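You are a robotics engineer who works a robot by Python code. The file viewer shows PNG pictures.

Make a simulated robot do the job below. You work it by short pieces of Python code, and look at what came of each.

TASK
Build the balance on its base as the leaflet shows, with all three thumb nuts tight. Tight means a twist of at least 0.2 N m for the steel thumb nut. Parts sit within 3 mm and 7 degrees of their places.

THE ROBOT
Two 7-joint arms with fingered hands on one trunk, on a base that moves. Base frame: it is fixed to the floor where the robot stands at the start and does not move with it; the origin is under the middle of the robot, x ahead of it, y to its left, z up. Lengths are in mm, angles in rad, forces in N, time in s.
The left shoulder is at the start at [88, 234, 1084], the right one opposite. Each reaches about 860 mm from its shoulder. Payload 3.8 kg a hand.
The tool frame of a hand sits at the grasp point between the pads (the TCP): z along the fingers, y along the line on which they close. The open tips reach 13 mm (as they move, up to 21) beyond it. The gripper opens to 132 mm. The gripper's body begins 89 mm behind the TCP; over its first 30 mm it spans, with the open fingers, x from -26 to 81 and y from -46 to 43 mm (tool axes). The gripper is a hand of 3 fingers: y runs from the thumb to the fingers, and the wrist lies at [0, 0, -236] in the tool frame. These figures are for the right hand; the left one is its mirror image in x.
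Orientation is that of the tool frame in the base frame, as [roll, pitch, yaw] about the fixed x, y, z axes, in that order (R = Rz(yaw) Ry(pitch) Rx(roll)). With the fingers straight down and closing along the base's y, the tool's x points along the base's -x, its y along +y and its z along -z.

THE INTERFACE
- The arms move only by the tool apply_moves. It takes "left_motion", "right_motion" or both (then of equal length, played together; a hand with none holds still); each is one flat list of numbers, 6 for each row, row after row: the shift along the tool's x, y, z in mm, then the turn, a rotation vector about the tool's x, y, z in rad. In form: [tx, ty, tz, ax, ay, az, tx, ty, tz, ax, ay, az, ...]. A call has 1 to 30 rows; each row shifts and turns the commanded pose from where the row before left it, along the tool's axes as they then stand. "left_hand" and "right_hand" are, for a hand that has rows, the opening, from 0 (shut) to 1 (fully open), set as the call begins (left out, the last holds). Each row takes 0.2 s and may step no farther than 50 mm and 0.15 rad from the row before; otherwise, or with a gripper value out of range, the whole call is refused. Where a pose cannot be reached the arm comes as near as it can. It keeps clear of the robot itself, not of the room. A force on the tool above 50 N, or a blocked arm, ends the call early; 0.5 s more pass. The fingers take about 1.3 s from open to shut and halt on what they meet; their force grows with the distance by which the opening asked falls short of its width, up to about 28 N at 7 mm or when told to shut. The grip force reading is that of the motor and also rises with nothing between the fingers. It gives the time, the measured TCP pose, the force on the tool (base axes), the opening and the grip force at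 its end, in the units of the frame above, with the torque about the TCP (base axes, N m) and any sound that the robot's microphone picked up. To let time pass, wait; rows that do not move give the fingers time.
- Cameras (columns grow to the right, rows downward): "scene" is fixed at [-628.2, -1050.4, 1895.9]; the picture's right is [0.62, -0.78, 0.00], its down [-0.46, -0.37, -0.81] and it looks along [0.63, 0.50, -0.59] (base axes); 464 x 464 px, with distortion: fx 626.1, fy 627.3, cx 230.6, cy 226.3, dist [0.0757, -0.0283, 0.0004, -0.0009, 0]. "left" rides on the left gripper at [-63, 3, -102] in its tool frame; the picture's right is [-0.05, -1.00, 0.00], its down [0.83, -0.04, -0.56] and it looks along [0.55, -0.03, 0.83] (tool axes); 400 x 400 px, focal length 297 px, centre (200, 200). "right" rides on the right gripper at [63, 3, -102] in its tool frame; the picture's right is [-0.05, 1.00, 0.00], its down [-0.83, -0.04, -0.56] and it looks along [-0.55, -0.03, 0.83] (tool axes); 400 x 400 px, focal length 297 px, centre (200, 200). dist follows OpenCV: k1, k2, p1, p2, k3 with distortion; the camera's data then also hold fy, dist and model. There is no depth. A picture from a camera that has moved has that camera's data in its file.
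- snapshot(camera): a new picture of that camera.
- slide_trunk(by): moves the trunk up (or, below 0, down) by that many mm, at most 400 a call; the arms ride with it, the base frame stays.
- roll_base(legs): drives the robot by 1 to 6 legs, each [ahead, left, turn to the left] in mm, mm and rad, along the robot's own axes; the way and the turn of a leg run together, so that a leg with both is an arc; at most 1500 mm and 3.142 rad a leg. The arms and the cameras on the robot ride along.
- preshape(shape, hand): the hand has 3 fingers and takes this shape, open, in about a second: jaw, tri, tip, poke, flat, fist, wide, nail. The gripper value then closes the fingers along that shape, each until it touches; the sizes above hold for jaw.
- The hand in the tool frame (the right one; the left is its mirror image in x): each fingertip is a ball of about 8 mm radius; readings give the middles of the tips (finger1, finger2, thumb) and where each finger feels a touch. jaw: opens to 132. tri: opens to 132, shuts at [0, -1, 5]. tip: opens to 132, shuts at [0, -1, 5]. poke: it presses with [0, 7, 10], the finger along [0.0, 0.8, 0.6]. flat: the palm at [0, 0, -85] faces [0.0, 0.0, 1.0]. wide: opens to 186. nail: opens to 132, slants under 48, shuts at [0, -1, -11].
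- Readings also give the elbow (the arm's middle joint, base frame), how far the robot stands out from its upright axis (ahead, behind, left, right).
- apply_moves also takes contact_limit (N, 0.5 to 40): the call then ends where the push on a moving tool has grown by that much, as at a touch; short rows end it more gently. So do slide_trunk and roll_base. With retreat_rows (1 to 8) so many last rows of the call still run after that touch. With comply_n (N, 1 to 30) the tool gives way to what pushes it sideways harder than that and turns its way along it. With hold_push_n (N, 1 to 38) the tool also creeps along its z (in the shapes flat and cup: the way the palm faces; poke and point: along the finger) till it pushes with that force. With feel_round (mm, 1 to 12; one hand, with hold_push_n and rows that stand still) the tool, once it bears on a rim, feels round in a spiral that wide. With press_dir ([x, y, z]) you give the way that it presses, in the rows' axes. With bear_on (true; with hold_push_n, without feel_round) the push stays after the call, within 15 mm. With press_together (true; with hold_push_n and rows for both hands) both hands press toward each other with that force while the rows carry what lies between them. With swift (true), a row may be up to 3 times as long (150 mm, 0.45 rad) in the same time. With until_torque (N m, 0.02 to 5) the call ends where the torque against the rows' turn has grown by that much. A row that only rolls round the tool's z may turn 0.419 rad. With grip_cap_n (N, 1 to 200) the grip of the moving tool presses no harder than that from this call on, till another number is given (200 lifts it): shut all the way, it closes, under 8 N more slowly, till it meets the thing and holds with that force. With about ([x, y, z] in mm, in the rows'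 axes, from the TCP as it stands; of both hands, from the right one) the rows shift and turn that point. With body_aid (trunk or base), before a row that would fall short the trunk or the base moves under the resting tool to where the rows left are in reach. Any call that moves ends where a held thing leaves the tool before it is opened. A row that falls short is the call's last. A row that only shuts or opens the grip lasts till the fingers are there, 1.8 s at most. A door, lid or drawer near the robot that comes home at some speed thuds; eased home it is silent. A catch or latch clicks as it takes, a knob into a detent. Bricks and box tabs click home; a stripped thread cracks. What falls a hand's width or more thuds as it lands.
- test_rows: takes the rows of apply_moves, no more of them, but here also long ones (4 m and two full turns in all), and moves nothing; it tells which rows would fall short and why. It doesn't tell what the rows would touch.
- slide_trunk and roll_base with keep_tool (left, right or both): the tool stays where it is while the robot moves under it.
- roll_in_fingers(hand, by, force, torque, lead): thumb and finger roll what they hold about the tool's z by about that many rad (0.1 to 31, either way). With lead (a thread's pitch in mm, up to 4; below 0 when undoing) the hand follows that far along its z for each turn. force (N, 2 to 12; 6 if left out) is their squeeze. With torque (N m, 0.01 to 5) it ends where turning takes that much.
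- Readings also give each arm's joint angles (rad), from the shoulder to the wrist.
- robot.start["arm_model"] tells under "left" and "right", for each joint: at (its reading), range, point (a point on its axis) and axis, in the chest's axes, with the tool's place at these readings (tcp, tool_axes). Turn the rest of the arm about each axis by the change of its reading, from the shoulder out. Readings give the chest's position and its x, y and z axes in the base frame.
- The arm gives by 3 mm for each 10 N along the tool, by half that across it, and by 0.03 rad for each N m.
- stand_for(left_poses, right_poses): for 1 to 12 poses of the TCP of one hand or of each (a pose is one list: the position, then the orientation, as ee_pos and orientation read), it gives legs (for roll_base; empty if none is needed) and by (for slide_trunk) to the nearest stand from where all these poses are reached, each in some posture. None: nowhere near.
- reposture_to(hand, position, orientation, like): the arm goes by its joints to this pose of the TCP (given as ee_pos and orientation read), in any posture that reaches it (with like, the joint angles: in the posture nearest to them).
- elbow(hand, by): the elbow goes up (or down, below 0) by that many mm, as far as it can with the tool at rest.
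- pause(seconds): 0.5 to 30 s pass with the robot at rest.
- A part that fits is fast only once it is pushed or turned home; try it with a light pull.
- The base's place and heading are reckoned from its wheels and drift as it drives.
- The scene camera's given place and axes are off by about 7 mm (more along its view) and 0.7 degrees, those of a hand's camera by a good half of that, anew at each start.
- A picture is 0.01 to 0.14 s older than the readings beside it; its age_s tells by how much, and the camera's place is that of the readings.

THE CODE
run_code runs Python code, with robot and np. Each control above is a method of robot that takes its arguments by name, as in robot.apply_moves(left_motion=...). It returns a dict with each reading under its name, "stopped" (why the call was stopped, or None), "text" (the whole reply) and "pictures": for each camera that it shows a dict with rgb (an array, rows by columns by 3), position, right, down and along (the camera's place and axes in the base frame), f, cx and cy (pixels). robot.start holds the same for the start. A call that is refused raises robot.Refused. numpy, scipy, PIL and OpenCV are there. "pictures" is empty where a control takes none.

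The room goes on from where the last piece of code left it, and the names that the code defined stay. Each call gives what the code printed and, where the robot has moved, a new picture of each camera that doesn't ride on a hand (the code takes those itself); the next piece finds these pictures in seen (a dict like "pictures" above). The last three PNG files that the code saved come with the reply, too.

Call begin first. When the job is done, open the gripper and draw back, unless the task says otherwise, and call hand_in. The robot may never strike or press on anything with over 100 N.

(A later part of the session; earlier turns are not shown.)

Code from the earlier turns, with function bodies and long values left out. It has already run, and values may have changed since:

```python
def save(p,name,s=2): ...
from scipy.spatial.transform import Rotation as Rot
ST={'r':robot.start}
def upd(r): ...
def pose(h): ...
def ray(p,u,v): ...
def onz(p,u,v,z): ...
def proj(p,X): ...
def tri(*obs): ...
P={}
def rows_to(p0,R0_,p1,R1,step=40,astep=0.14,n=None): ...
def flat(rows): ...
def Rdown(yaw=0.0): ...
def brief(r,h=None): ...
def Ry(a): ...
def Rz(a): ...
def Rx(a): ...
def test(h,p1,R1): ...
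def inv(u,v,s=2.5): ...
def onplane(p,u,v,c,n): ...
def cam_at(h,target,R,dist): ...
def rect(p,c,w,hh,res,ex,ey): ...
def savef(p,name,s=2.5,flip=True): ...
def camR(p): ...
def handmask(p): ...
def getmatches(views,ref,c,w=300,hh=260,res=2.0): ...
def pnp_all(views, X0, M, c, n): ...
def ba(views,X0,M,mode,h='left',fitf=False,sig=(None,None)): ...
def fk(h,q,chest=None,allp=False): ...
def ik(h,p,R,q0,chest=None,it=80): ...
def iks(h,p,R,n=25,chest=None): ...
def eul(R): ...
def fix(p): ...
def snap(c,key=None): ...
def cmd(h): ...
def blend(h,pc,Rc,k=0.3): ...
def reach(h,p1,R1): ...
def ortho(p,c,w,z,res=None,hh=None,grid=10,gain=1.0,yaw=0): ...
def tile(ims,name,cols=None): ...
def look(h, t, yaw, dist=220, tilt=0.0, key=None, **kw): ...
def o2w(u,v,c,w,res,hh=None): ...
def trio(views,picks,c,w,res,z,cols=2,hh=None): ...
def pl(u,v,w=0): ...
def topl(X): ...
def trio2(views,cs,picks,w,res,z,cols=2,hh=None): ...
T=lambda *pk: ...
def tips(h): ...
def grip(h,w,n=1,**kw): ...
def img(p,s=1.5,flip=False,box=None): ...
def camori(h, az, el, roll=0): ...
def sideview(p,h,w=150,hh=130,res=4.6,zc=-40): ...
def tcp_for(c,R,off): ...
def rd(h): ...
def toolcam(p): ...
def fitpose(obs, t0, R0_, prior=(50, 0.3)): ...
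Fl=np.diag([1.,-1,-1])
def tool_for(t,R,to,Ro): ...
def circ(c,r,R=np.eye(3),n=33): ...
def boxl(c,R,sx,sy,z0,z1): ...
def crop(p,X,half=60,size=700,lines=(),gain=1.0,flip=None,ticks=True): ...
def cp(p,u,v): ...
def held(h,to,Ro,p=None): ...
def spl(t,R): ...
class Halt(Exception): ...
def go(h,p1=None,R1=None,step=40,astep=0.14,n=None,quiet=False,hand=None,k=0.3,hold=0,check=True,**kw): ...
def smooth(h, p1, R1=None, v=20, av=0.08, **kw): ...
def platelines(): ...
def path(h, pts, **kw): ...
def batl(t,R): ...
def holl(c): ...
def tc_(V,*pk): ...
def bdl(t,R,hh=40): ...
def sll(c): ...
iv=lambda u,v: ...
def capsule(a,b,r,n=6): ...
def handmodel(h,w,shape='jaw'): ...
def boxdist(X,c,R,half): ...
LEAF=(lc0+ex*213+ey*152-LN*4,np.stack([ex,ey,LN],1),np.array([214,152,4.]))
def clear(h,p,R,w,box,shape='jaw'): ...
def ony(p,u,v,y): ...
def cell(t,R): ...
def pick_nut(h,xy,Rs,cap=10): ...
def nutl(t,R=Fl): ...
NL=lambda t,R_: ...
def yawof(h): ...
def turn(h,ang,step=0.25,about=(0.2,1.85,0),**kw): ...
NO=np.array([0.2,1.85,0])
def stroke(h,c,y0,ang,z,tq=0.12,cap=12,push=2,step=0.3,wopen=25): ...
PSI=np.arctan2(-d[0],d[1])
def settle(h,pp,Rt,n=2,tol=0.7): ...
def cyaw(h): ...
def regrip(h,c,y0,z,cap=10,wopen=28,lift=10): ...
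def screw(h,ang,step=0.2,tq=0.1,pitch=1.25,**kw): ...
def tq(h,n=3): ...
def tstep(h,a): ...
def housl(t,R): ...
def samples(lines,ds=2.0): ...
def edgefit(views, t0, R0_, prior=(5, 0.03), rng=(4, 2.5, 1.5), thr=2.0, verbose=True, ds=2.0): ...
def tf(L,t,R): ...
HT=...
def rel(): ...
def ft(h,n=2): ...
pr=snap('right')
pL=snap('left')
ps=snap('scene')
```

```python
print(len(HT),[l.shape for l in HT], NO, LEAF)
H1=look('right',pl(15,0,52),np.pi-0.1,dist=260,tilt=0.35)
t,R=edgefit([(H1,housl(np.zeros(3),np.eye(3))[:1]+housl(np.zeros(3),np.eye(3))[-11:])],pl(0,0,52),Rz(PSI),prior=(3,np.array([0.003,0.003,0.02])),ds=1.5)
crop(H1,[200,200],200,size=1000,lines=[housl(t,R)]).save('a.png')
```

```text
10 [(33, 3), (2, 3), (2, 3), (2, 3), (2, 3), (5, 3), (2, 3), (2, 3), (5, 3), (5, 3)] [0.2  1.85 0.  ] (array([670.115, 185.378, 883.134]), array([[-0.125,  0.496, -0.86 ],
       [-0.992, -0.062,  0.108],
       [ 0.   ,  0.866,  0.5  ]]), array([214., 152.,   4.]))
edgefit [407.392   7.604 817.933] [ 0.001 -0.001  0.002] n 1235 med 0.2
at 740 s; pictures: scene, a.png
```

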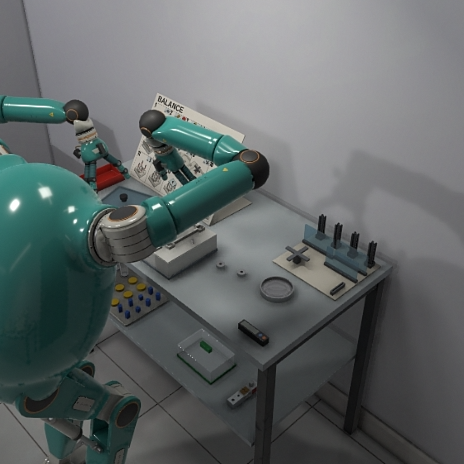

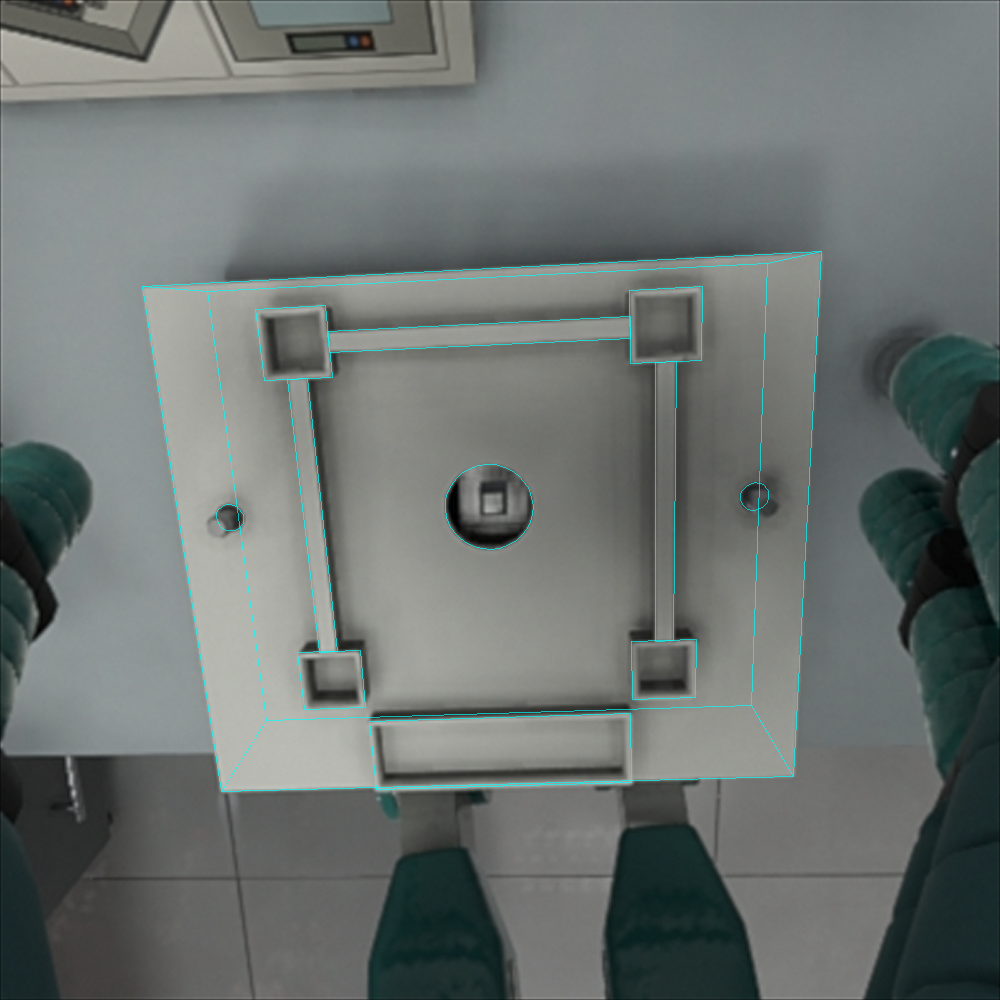

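```python
HC=np.array([406.6,7.3,816.0]); PSI=-0.106; PC=np.array([406.6,7.3,763.6])
def hs(u,v,w=0): return HC+Rz(PSI)@np.array([u,v,w])
def tohs(X): return Rz(-PSI)@(np.array(X,float)-HC)
def hboxes():
    B=[(hs(15,58*s,5),Rz(PSI),np.array([47,3.2,5])) for s in (-1,1)]+[(hs(73,0,5),Rz(PSI),np.array([3.2,47,5]))]
    B+=[(hs(15+58*a,58*b,4.75),Rz(PSI),np.array([11,11,4.75])) for a in (-1,1) for b in (-1,1)]
    return B
for sv in (-1,1):
  for base in (np.pi/2,3*np.pi/2):
    out=[]
    for th in np.arange(-1.5,1.51,0.15):
        R=Rdown(PSI+base+th); p=tcp_for(hs(15,90*sv,16),R,NO)
        out.append(min(clear('right',p,R,26,b)[0] for b in hboxes()))
    print(sv,round(base,2),out)
r=upd(robot.preshape(shape='tip',hand='right')); 
smooth('right',hs(15,60,90),Rdown(PSI+3*np.pi/2))
grip('right',26,n=2); rd('right')
pL=snap('left')
X,rr=handmodel('right',26); t,R=pose('right')
crop(pL,t+[0,0,10],70,size=1000,lines=[[circ(t+R@x,r_,camR(pL)) for x,r_ in zip(X,rr) if x[2]>-45]],gain=1.3).save('a.png')
crop(pL,t+[0,0,10],70,size=1000,gain=1.3).save('b.png')
```

```text
-1 1.57 [-3.1, -3.6, -4.2, -4.4, -4.1, -3.4, -2.1, -0.4, 2.0, 4.8, 7.6, 10.6, 12.9, 9.6, 6.6, 3.9, 1.7, -0.0, -1.3, -2.2, -2.7]
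-1 4.71 [-2.7, -2.2, -1.2, 0.1, 1.9, 4.2, 6.9, 10.0, 13.3, 11.0, 8.0, 5.2, 2.3, -0.1, -1.9, -3.1, -3.9, -4.2, -4.1, -3.6, -3.1]
1 1.57 [-2.7, -2.2, -1.2, 0.1, 1.9, 4.2, 6.9, 10.0, 13.3, 11.0, 8.0, 5.2, 2.3, -0.1, -1.9, -3.1, -3.9, -4.2, -4.1, -3.6, -3.1]
1 4.71 [-3.1, -3.6, -4.2, -4.4, -4.1, -3.4, -2.1, -0.4, 2.0, 4.8, 7.6, 10.6, 12.9, 9.6, 6.6, 3.9, 1.7, -0.0, -1.3, -2.2, -2.7]
right pos [429.4, 65.3, 904.7] ori [3.139, 0.002, 1.461] F [0.2, -0.5, -0.2] T [0.02, 0.02, -0.03] w 130.3 gf 0.0
tips [[12.1, 20.7, 5.2], [-12.1, 21.3, 5.0], [-0.2, -21.9, 4.3]] touch None w 26.9 gf 0.0 F [0.0, 0.2, 0.1] T [-0.01, 0.0, -0.03] pos [429.3, 65.3, 904.8]
at 750 s; pictures: scene, a.png, b.png
```

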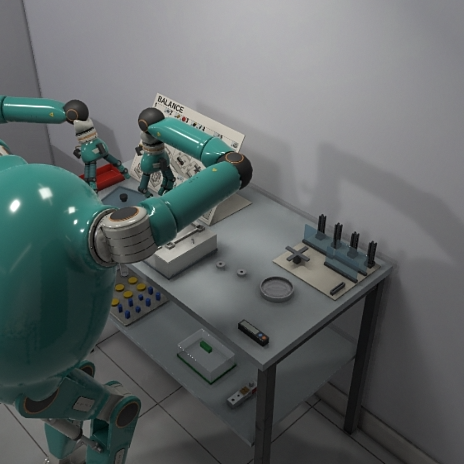

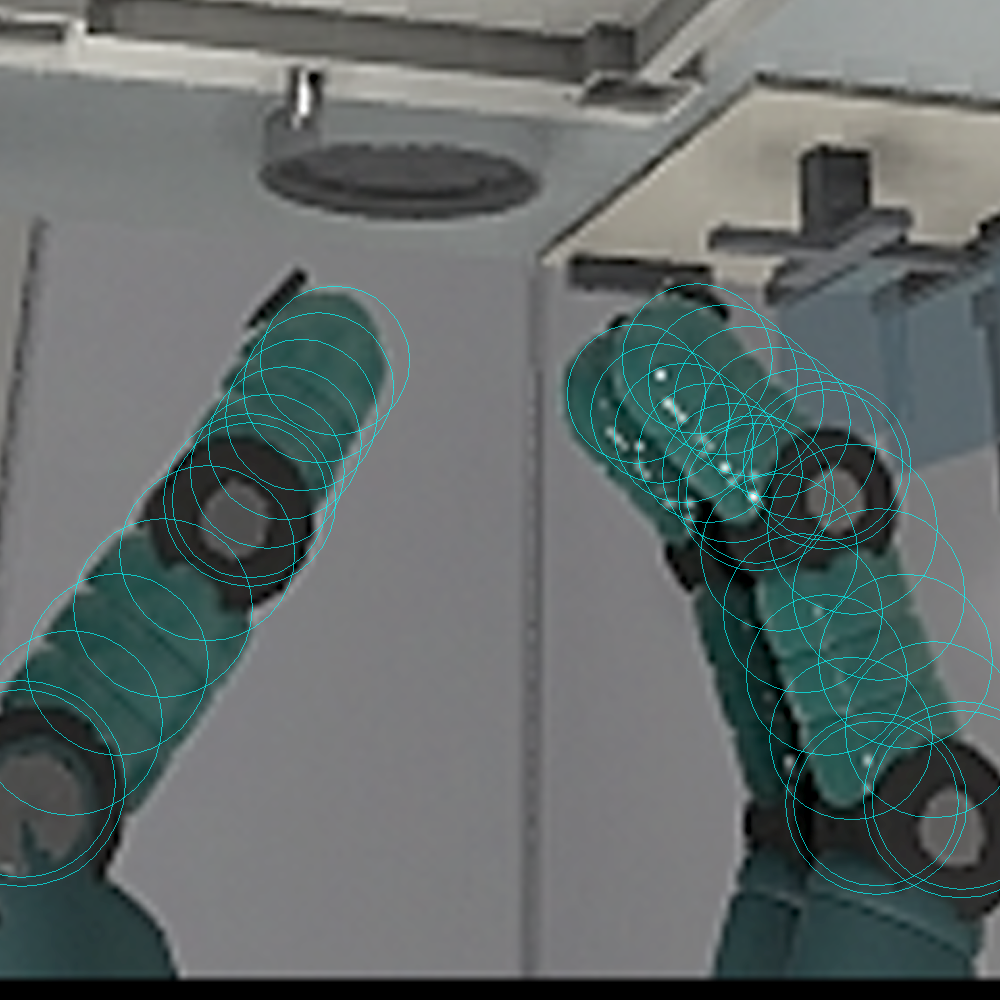

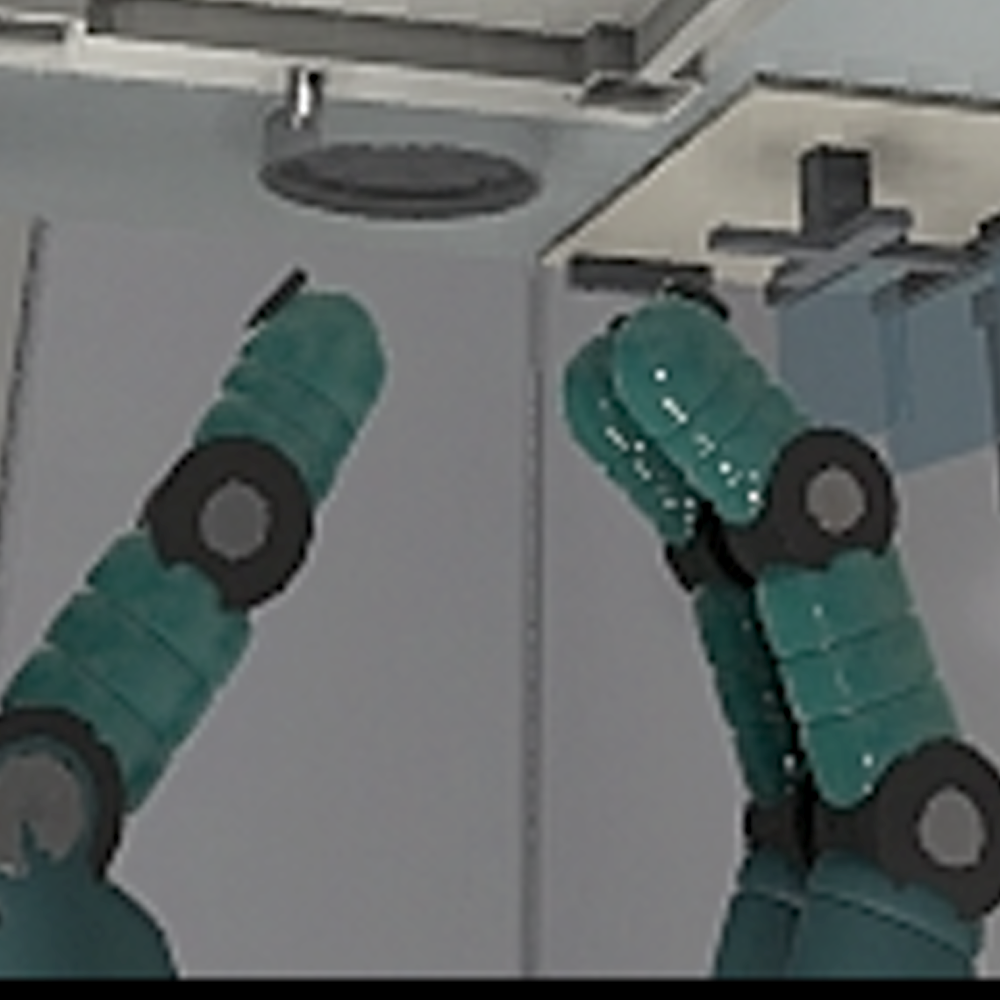

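```python
Rs=Rdown(PSI+np.pi/2)
smooth('right',[437.4,-162.6,900],Rs,v=30)
grip('right',38,n=1)
smooth('right',tcp_for([437.4,-162.6,795],Rs,[0,1,0]),Rs)
pr=snap('right')
t,R=edgefit([(pr,nutl(np.zeros(3),np.eye(3))[:2])],np.array([437.4,-162.6,764]),np.eye(3),prior=(np.array([3,3,0.05]),0.001),ds=1)
print(t-pr['tcpf'][0])
tile([crop(pr,[200,200],200),crop(pr,t,50,lines=[nutl(t,np.eye(3))])],'a.png')
```

```text
Traceback (most recent call last):
  File "code128", line 2, in <module>
    smooth('right',[437.4,-162.6,900],Rs,v=30)
    ~~~~~~^^^^^^^^^^^^^^^^^^^^^^^^^^^^^^^^^^^^
  File "code32", line 37, in smooth
    r=upd(robot.apply_moves(**{h+'_motion':flat(rows+[[0]*6])},**kw)); ST['last']=r
          ~~~~~~~~~~~~~~~~~^^^^^^^^^^^^^^^^^^^^^^^^^^^^^^^^^^^^^^^^^
Refused: row 11 steps farther than a row can; nothing moved
at 750 s; pictures: scene
```

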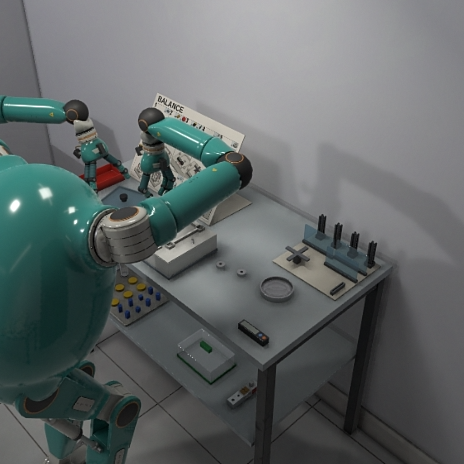

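```python
smooth('right',[437.4,-60,905],Rdown(3.03),v=30,av=0.12)
smooth('right',[437.4,-162.6,900],Rs,v=30,av=0.12)
grip('right',38,n=1)
smooth('right',tcp_for([437.4,-162.6,795],Rs,[0,1,0]),Rs)
pr=snap('right')
t,R=edgefit([(pr,nutl(np.zeros(3),np.eye(3))[:2])],np.array([437.4,-162.6,764]),np.eye(3),prior=(np.array([3,3,0.05]),0.001),ds=1)
print(t-pr['tcpf'][0])
tile([crop(pr,[200,200],200),crop(pr,t,50,lines=[nutl(t,np.eye(3))])],'a.png')
```

```text
right pos [436.5, -60.4, 904.7] ori [-3.14, 0.003, -0.111] F [-0.1, 0.2, 0.0] T [-0.03, 0.01, 0.03] w 26.6 gf 0.2
right pos [438.9, -162.3, 900.1] ori [-3.138, 0.003, -1.671] F [0.1, -0.1, -0.3] T [0.03, -0.01, 0.01] w 26.6 gf 0.0
right pos [438.1, -163.1, 795.5] ori [-3.139, 0.003, -1.679] F [-0.1, -0.3, 0.1] T [0.0, 0.0, -0.04] w 38.3 gf 0.0
edgefit [ 437.473 -163.679  764.003] [ 0. -0.  0.] n 91 med 0.22
[  0.295  -0.852 -31.495]
at 762 s; pictures: scene, a.png
```

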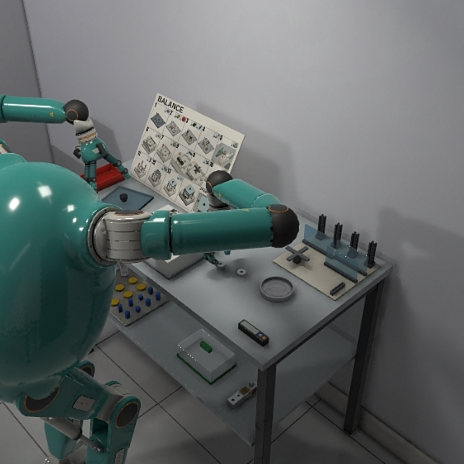

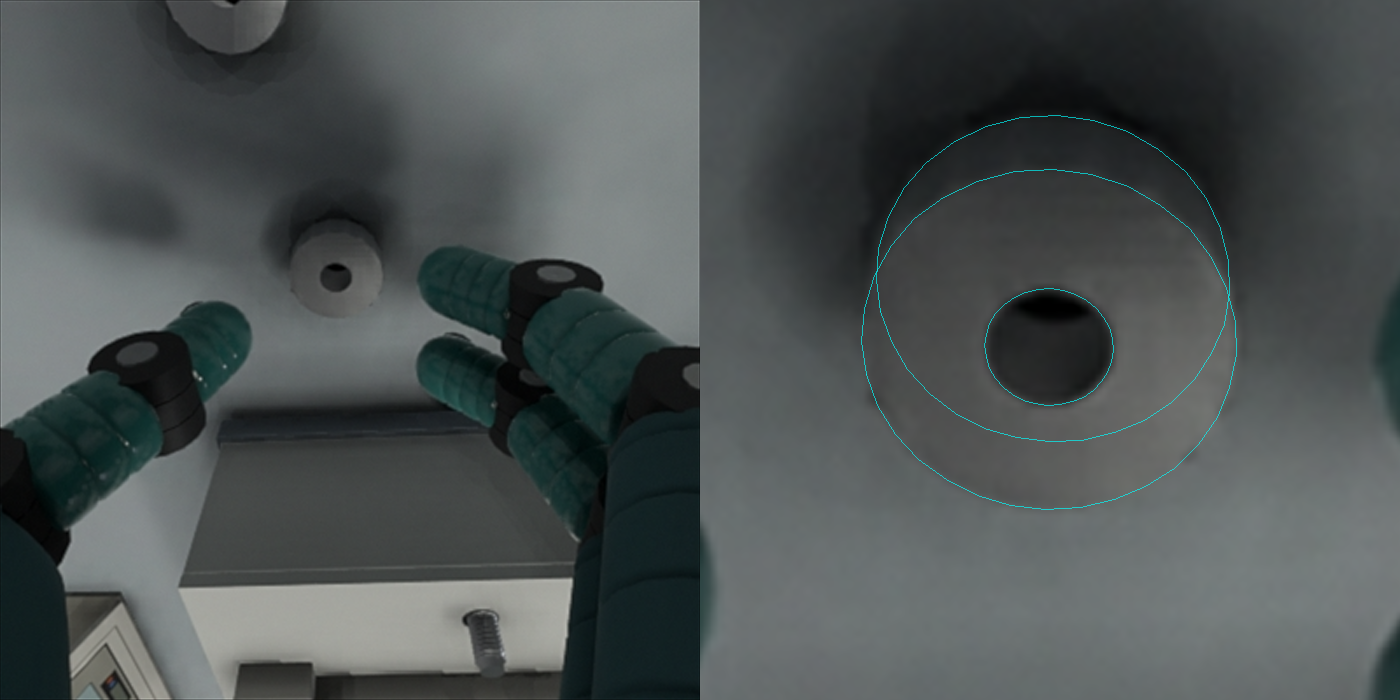

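```python
ph=pick_nut('right',(437.4,-163.2),Rs)
t0,R0h=ph['tcpf']
t,R=edgefit([(ph,nutl(np.zeros(3),np.eye(3))[:2])],t0+R0h@[0.2,1.85,1],R0h@Fl,prior=(np.array([2,2,1]),0.03),ds=1)
print('in tool',R0h.T@(t-t0),Rot.from_matrix(R0h.T@R@Fl.T).as_rotvec())
tile([crop(ph,[200,200],200),crop(ph,t,60,lines=[nutl(t,R)])],'a.png')
```

```text
right pos [438.5, -163.8, 765.4] ori [3.138, -0.004, -1.678] F [-0.9, -0.2, -0.1] T [0.01, 0.01, 0.01] w 38.3 gf 0.1
tips [[12.1, 16.6, 5.4], [-11.9, 15.6, 4.9], [0.2, -17.6, 4.0]] touch [[6.8, 11.8, 5.3], [-6.9, 12.3, 4.8], [1.0, -11.3, 4.2]] w 19.1 gf 2.9 F [1.2, 0.6, 0.2] T [0.0, 0.04, 0.01] pos [438.5, -164.0, 765.5]
tips [[12.1, 16.6, 5.4], [-11.9, 15.6, 4.9], [0.6, -18.5, 2.7]] touch [[8.0, 12.0, 4.8], [-7.2, 11.0, 4.8], [1.3, -10.9, 3.8]] w 18.7 gf 7.3 F [-1.1, -0.6, 0.2] T [-0.01, -0.01, 0.01] pos [438.4, -163.9, 765.4]
right pos [438.7, -162.9, 781.2] ori [3.14, -0.003, -1.678] F [-0.2, -0.9, 0.6] T [0.02, 0.01, 0.0] w 18.2 gf 7.1
tips [[12.1, 16.6, 5.4], [-11.9, 15.6, 4.9], [0.6, -18.5, 2.7]] touch [[7.8, 12.3, 5.1], [-6.6, 12.0, 5.3], [1.1, -11.7, 4.3]] w 18.2 gf 7.1 F [-0.2, -0.9, 0.6] T [0.02, 0.01, 0.0] pos [438.7, -162.9, 781.2]
edgefit [ 437.316 -163.473  779.334] [-0.017  0.006  0.001] n 88 med 0.12
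in tool [0.859 1.077 1.393] [-0.005  0.018 -0.001]
at 768 s; pictures: scene, a.png
```

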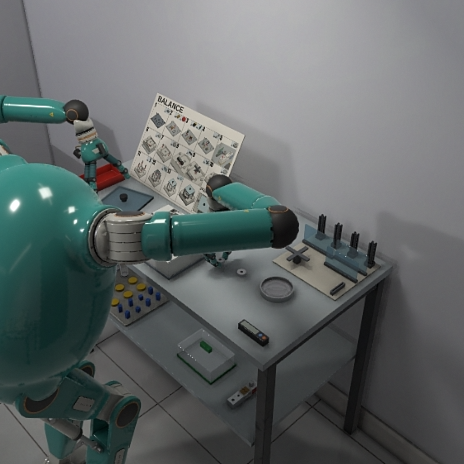

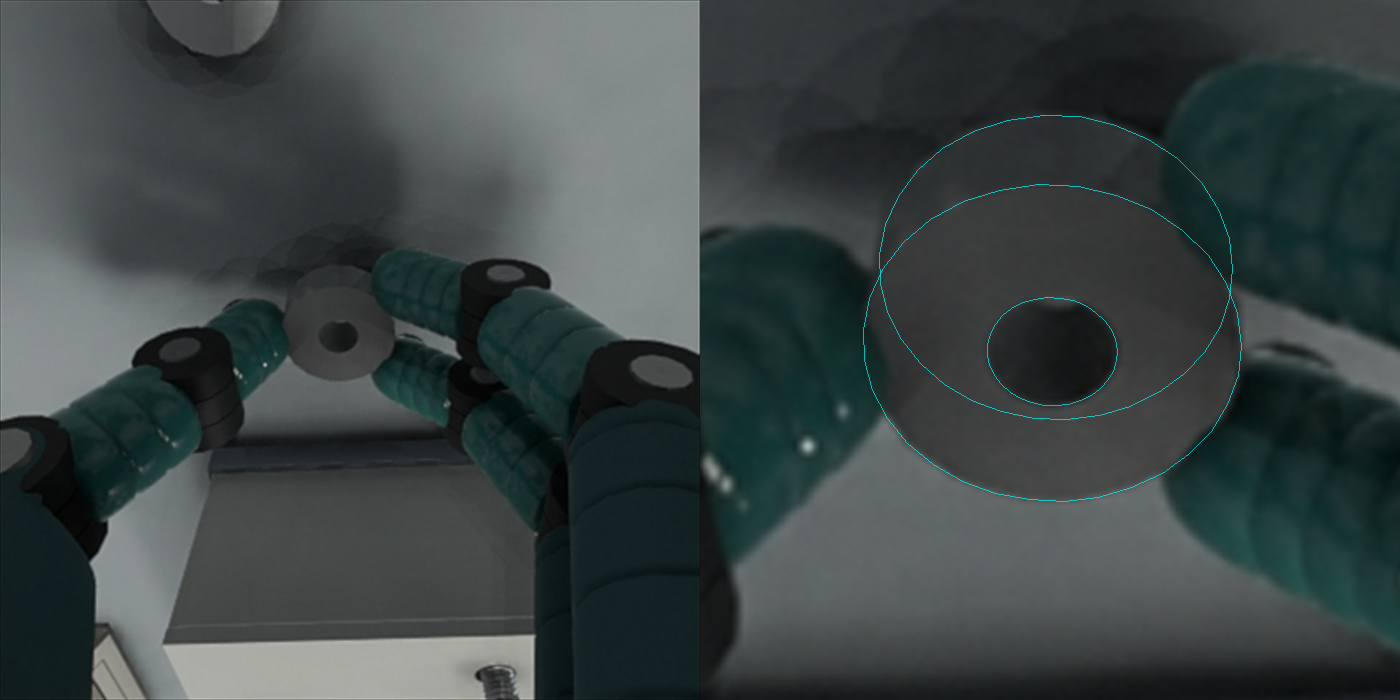

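```python
NO=np.array([0.4,1.2,0])
smooth('right',[437.4,-163,880],v=15)
S=hs(15,-90,0); print(S)
def studl(b,top=13.5): return [circ(b,4.75),circ(b+[0,0,top],3.0),circ(b+[0,0,top-3],4),np.array([b,b+[0,0,top]])]
V=[]
for yw in (1.2,2.25):
    R=Rdown(yw); smooth('right',tcp_for(S+[0,0,70],R,NO),R,v=15); V.append(snap('right'))
pL=snap('left')
tile([crop(V[0],S,30,lines=[studl(S)]),crop(V[1],S,30,lines=[studl(S)]),crop(pL,S,20,lines=[studl(S)]),crop(pL,hs(15,90,0),30,lines=[studl(hs(15,90,0))])],'a.png',2)
```

```text
right pos [437.7, -162.7, 880.4] ori [3.138, -0.004, -1.678] F [-0.2, -0.4, -0.4] T [-0.01, -0.02, -0.01] w 18.2 gf 7.0
[411.994 -83.782 816.   ]
right pos [412.4, -83.5, 884.6] ori [3.141, 0.0, -1.937] F [-0.5, 0.0, -0.5] T [-0.03, 0.0, -0.01] w 18.1 gf 7.3
right pos [412.5, -82.7, 884.9] ori [3.141, 0.0, -0.891] F [0.1, 0.8, 0.0] T [0.03, -0.04, -0.01] w 18.4 gf 7.3
at 777 s; pictures: scene, a.png
```

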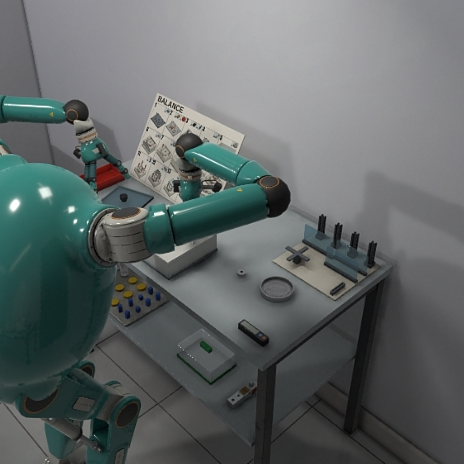

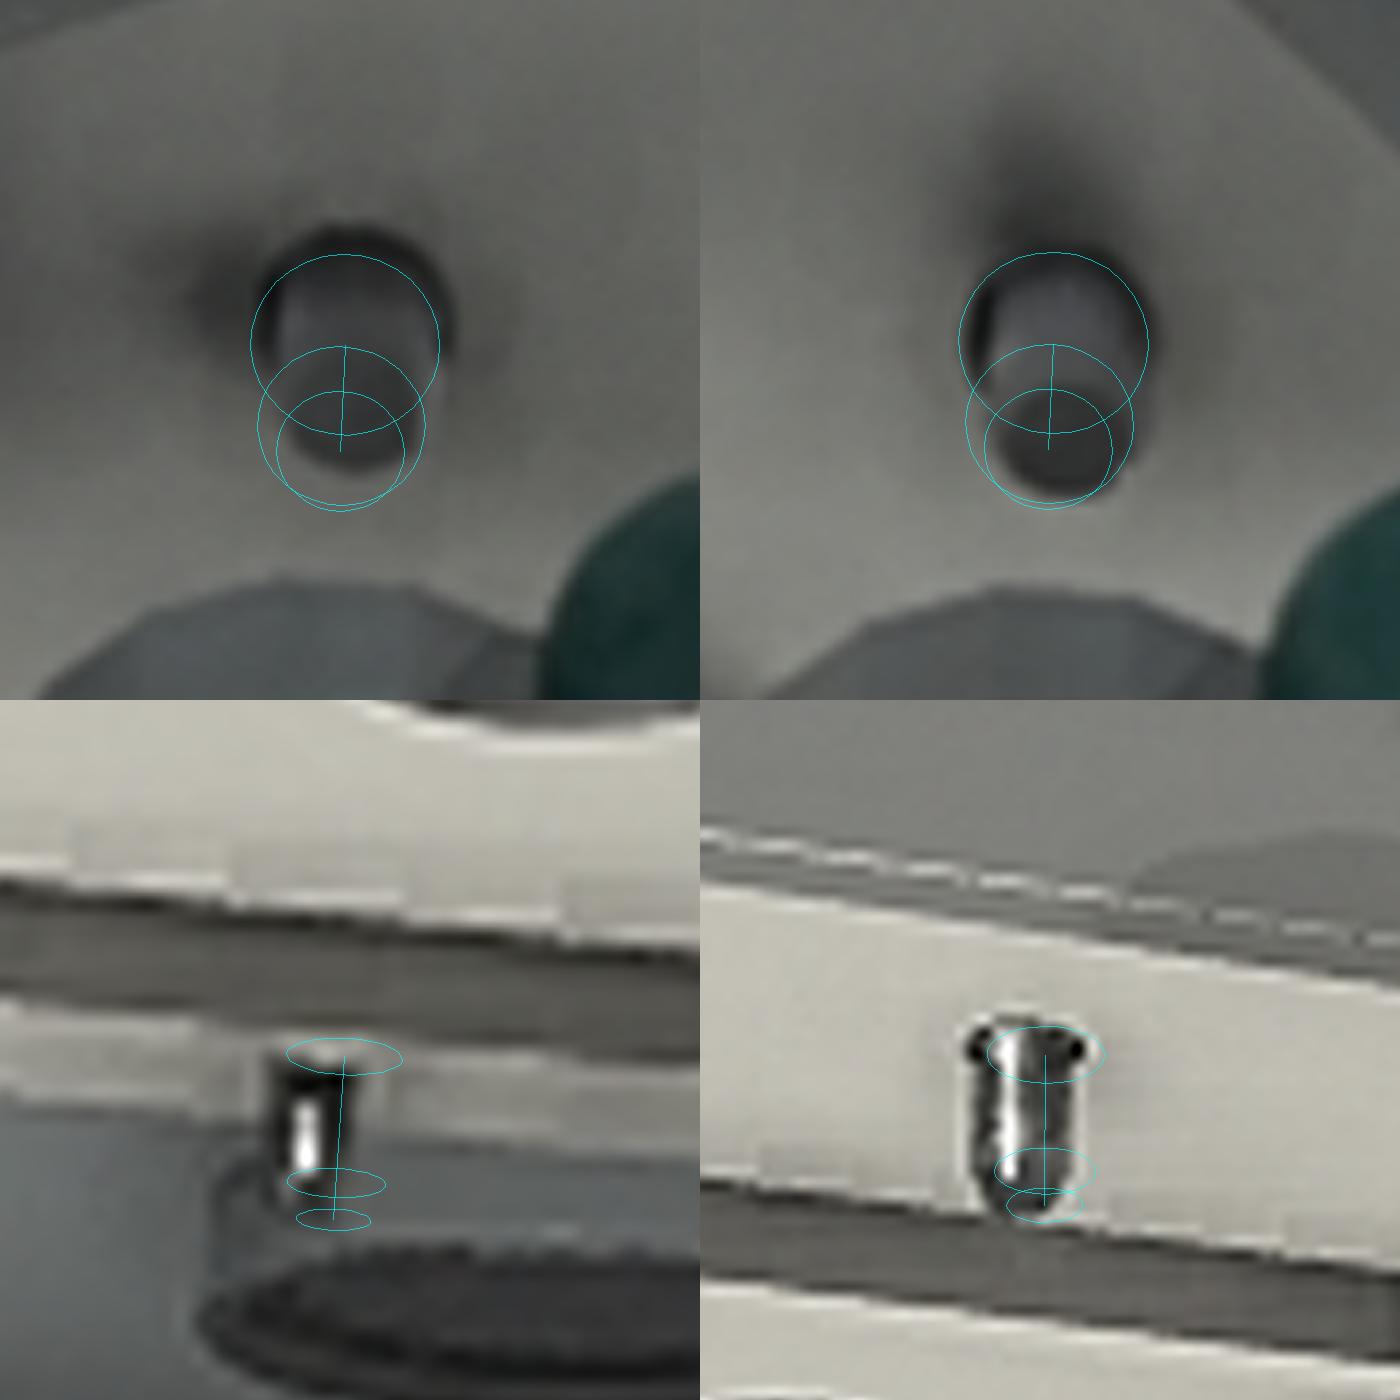

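```python
a=onz(V[0],*cp(V[0],355,412),829.3); b=onz(V[1],*cp(V[1],1064,440),829.3); print(a,b)
S=np.array([*((a+b)/2)[:2],816.0]); print(S)
Y0=PSI+np.pi/2+0.8; R=Rdown(Y0)
smooth('right',tcp_for(S+[0,0,42],R,NO),R,v=10)
settle('right',tcp_for(S+[0,0,34],R,NO),R)
pL=snap('left'); pr=snap('right'); t,Rh=pr['tcpf']; nt=t+Rh@(NO+[0,0,2.0])
tile([crop(pL,S+[0,0,18],25,lines=[studl(S),nutl(nt,np.eye(3))+[circ(nt-[0,0,14],8)]],gain=1.3),crop(pr,nt,60,lines=[studl(S),nutl(nt,np.eye(3))],gain=1.3)],'a.png')
```

```text
[410.579 -85.228 829.3  ] [411.645 -84.542 829.3  ]
[411.112 -84.885 816.   ]
right pos [411.9, -83.7, 858.5] ori [-3.141, 0.002, -0.876] F [-0.1, 0.3, -0.2] T [-0.01, 0.01, 0.0] w 18.4 gf 7.4
settled [0.222 0.21  0.7  ]
at 780 s; pictures: scene, a.png
```

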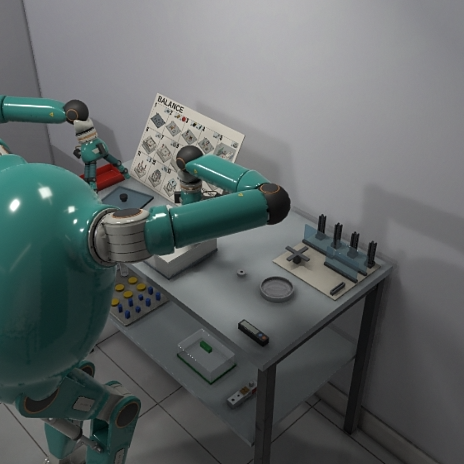

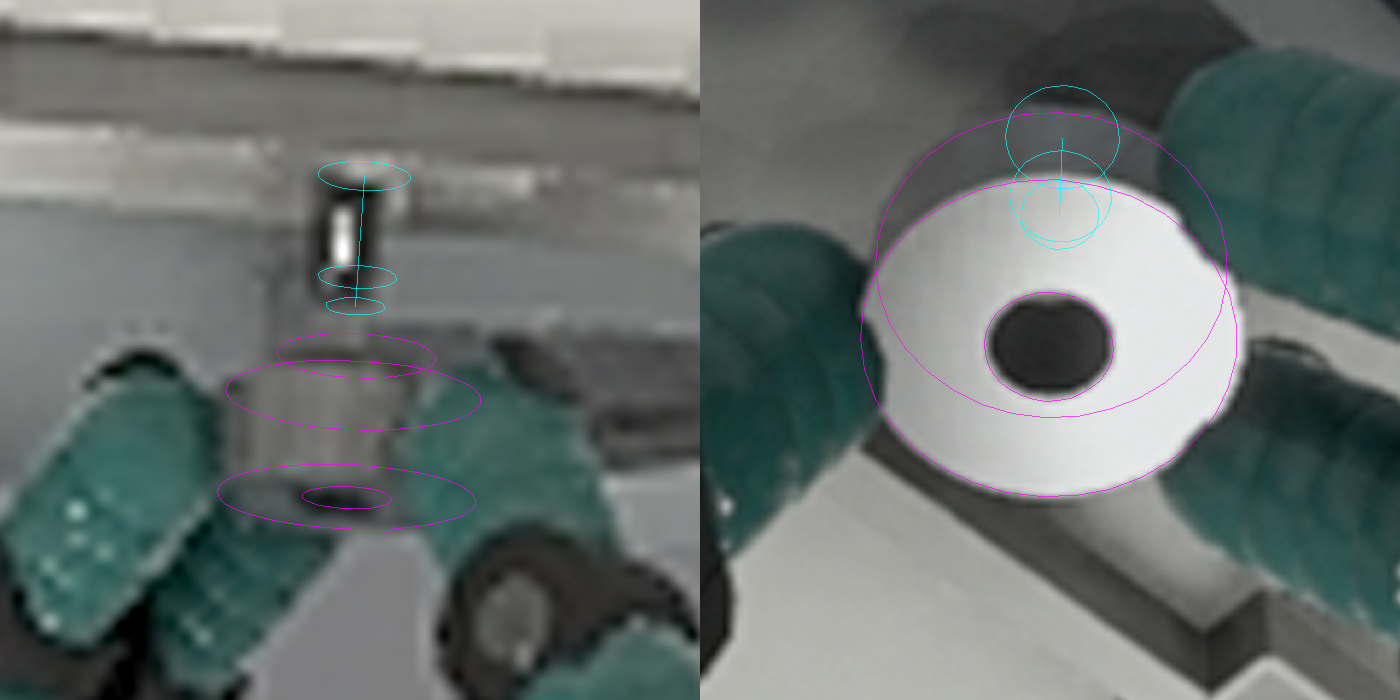

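```python
r=go('right',cmd('right')[0]+[0,0,-17],step=1.5,contact_limit=2.5,k=0); rd('right')
def nutview(S):
    pL=snap('left'); pr=snap('right'); t,Rh=pr['tcpf']; nt=t+Rh@(NO+[0,0,2.0]); print('nut top over deck (tcp based)',nt[2]-816)
    tile([crop(pL,S+[0,0,12],30,lines=[studl(S),nutl(nt,np.eye(3))+[circ(nt-[0,0,14],8)]],gain=1.3),crop(pr,nt,60,lines=[studl(S),nutl(nt,np.eye(3))],gain=1.3)],'a.png')
nutview(S)
```

```text
right pos [412.3, -83.1, 836.1] ori [3.141, 0.004, -0.874] F [-1.0, 2.8, -2.0] T [0.01, 0.04, -0.02] w 17.5 gf 9.4
STOPPED: stopped in row 11 (right hand): the force on the tool changed by as much as was asked; the commanded pose now lies on the row's line, as far along as the tool got
tips [[12.9, 16.1, 4.5], [-11.6, 15.7, 5.6], [0.6, -18.5, 2.7]] touch [[9.2, 10.4, 5.3], [-7.3, 12.3, 6.2], [0.5, -11.2, 3.6]] w 17.5 gf 9.4 F [-1.0, 2.8, -2.0] T [0.01, 0.04, -0.02] pos [412.3, -83.1, 836.1]
  > stopped in row 11 (right hand): the force on the tool changed by as much as was asked; the commanded pose now lies on the row's line, as far along as the tool got
nut top over deck (tcp based) 18.04832533882984
at 783 s; pictures: scene, a.png
```

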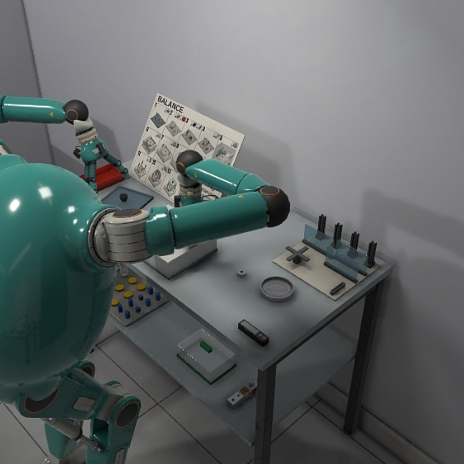

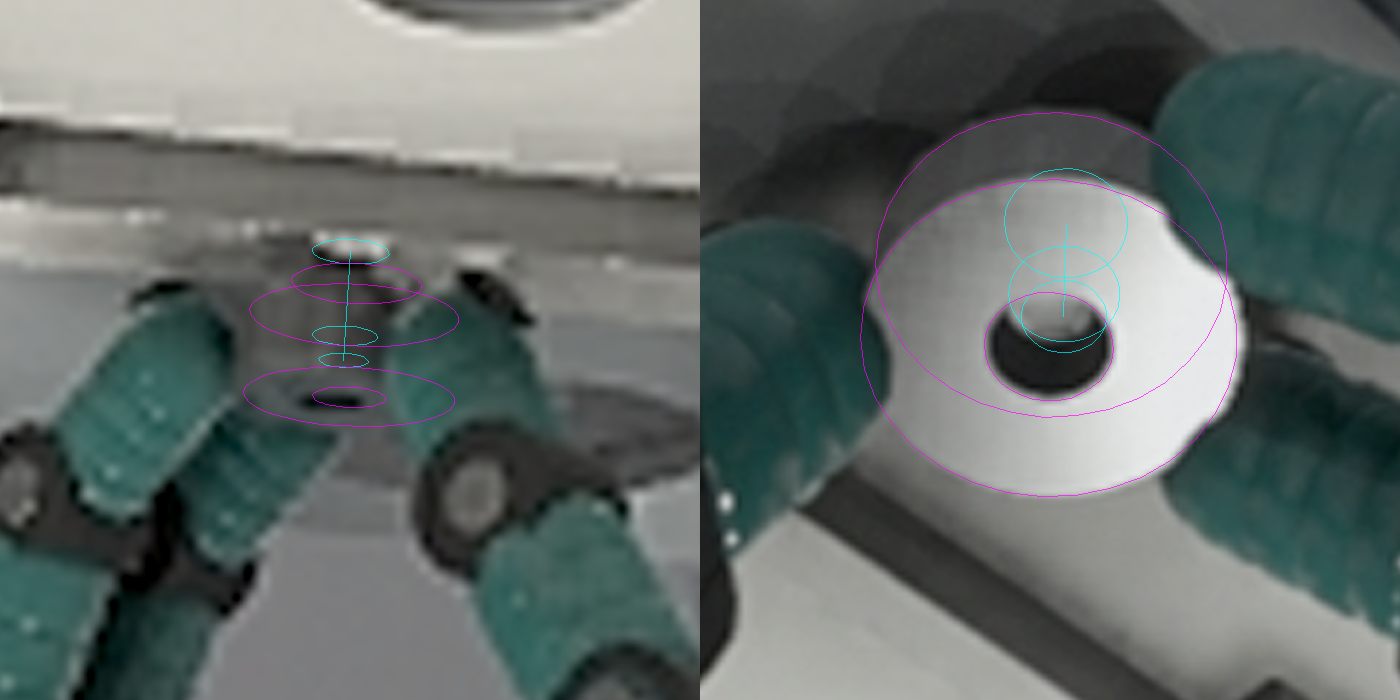

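```python
go('right',cmd('right')[0]+[-0.2,0.5,-0.5],k=0,quiet=True,hold=1); rd('right')
r=screw('right',1.05,step=0.18)
cS=(pose('right')[0]+pose('right')[1]@NO); print(cS)
zt=cS[2]
for i in range(2):
    zt-=1.05*1.25/2/np.pi
    regrip('right',[411.0,-84.3],Y0,836.0-0.21*(i+1),lift=7)
    r=screw('right',1.05,step=0.18); print(pose('right')[0]+pose('right')[1]@NO)
nutview(S)
```

```text
tips [[12.9, 16.1, 4.5], [-11.6, 15.7, 5.6], [0.6, -18.5, 2.7]] touch [[8.4, 11.1, 5.2], [-7.4, 11.9, 5.9], [0.3, -11.5, 3.9]] w 17.5 gf 10.4 F [-1.0, 2.8, -1.9] T [0.02, 0.04, -0.02] pos [412.3, -83.1, 836.1]
yaw 1.21 tips [[12.9, 16.1, 4.5], [-11.6, 15.7, 5.6], [0.6, -18.5, 2.7]] touch [[7.1, 12.4, 5.3], [-7.3, 11.8, 5.7], [0.7, -11.8, 3.2]] w 17.5 gf 10.3 F [-0.4, 1.0, -1.9] T [0.0, 0.02, 0.03] pos [412.9, -83.9, 837.0]
[411.636 -83.851 837.001]
settled [-0.467  0.325 -0.29 ]
regrip tips [[12.2, 15.4, 5.4], [-11.8, 16.3, 5.4], [0.2, -18.9, 3.8]] touch [[7.7, 10.1, 4.5], [-8.1, 11.3, 4.6], [1.2, -12.6, 4.0]] w 19.7 gf 7.2 F [-0.4, -0.3, -0.3] T [-0.03, 0.01, 0.01] pos [411.7, -83.1, 835.4]
yaw 1.21 tips [[12.2, 15.4, 5.4], [-11.8, 16.3, 5.4], [0.1, -17.3, 3.1]] touch [[8.4, 11.5, 6.1], [-8.4, 12.1, 5.4], [-0.1, -10.8, 3.3]] w 19.2 gf 9.7 F [-3.8, 0.3, 0.6] T [0.02, 0.02, 0.06] pos [411.9, -85.3, 835.7]
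[410.636 -85.256 835.704]
settled [ 0.533 -0.775 -0.58 ]
regrip tips [[12.7, 14.8, 5.1], [-12.0, 15.0, 5.1], [0.5, -20.7, 4.1]] touch [[6.9, 9.5, 4.6], [-7.7, 10.6, 5.0], [1.3, -11.9, 4.3]] w 18.7 gf 7.7 F [-1.4, 0.0, 0.1] T [0.01, -0.01, 0.03] pos [412.0, -84.0, 834.8]
yaw 1.21 tips [[12.7, 14.8, 5.1], [-12.0, 15.0, 5.1], [0.2, -19.5, 4.2]] touch [[6.8, 11.1, 5.0], [-7.4, 11.5, 5.3], [-0.9, -11.7, 4.0]] w 17.3 gf 9.9 F [-1.1, 1.1, 0.3] T [0.01, 0.01, 0.0] pos [411.0, -84.8, 834.7]
[409.736 -84.755 834.695]
nut top over deck (tcp based) 16.506951599120384
at 801 s; pictures: scene, a.png
```

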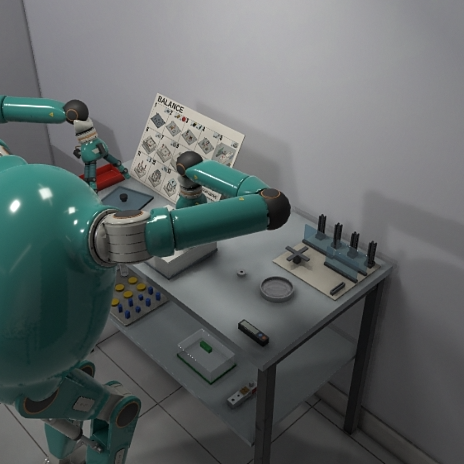

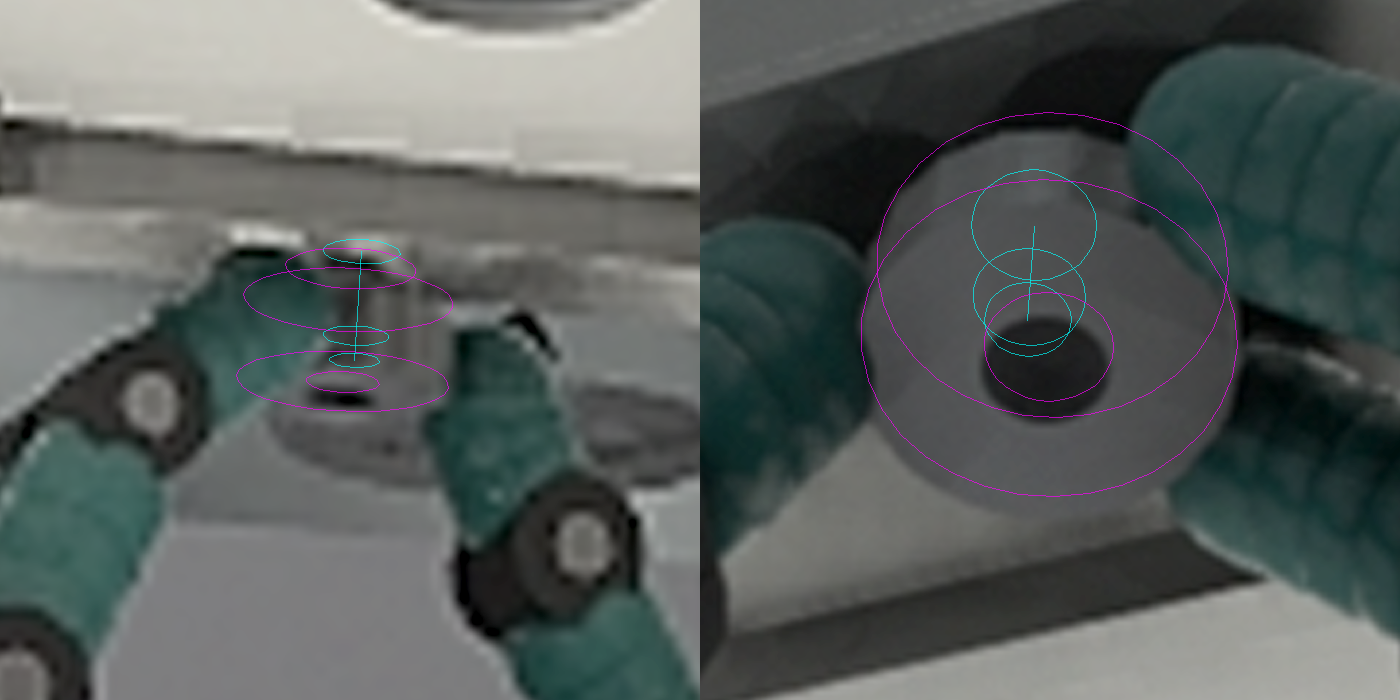

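```python
import io,contextlib
def quiet(f,*a,**k):
    b=io.StringIO()
    try:
        with contextlib.redirect_stdout(b): return f(*a,**k)
    except Exception as e:
        print(b.getvalue()); raise
def strokes(h,c,Y,z,n,ang=1.05,zmin=0,tq=0.1):
    for i in range(n):
        quiet(regrip,h,c,Y,max(z,zmin),lift=7); F0=ST['last'][h+'_force']
        r=quiet(screw,h,ang,step=0.18,tq=tq); z-=ang*1.25/2/np.pi
        print(i,'z %.1f'%z,'yaw %.2f'%yawof(h),'F0',F0,'F',r[h+'_force'],'Tz',r[h+'_torque'][2],'axis',(pose(h)[0]+pose(h)[1]@NO).round(1),r.get('stopped'))
        if r.get('stopped'): break
    return z
UV=proj(snap('left'),S+[0,0,12]).round(); NH=[crop(P['left'],UV,20,gain=1.3,size=460)]
z=strokes('right',[411.0,-84.3],Y0,835.8,5)
NH.append(crop(snap('left'),UV,20,gain=1.3,size=460))
tile(NH,'b.png'); nutview(S)
```

```text
0 z 835.6 yaw 1.21 F0 [0.5, -0.1, -0.1] F [-0.8, -0.3, 0.1] Tz 0.02 axis [411.5 -84.8 835.4] None
1 z 835.4 yaw 1.22 F0 [1.7, 0.2, 0.8] F [0.7, -0.5, 0.2] Tz 0.06 axis [411.7 -84.6 835.8] None
2 z 835.2 yaw 1.22 F0 [2.5, 1.4, 0.4] F [0.6, -1.4, 0.7] Tz 0.0 axis [411.4 -84.1 834. ] None
3 z 835.0 yaw 1.21 F0 [1.0, 0.6, 0.1] F [-2.1, -2.1, 0.4] Tz 0.03 axis [410.9 -84.1 834.2] None
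4 z 834.8 yaw 1.21 F0 [0.8, 0.7, 0.0] F [-2.5, -2.4, 0.1] Tz 0.05 axis [410.9 -84.9 834.1] None
nut top over deck (tcp based) 16.07085440442495
at 840 s; pictures: scene, b.png, a.png
```

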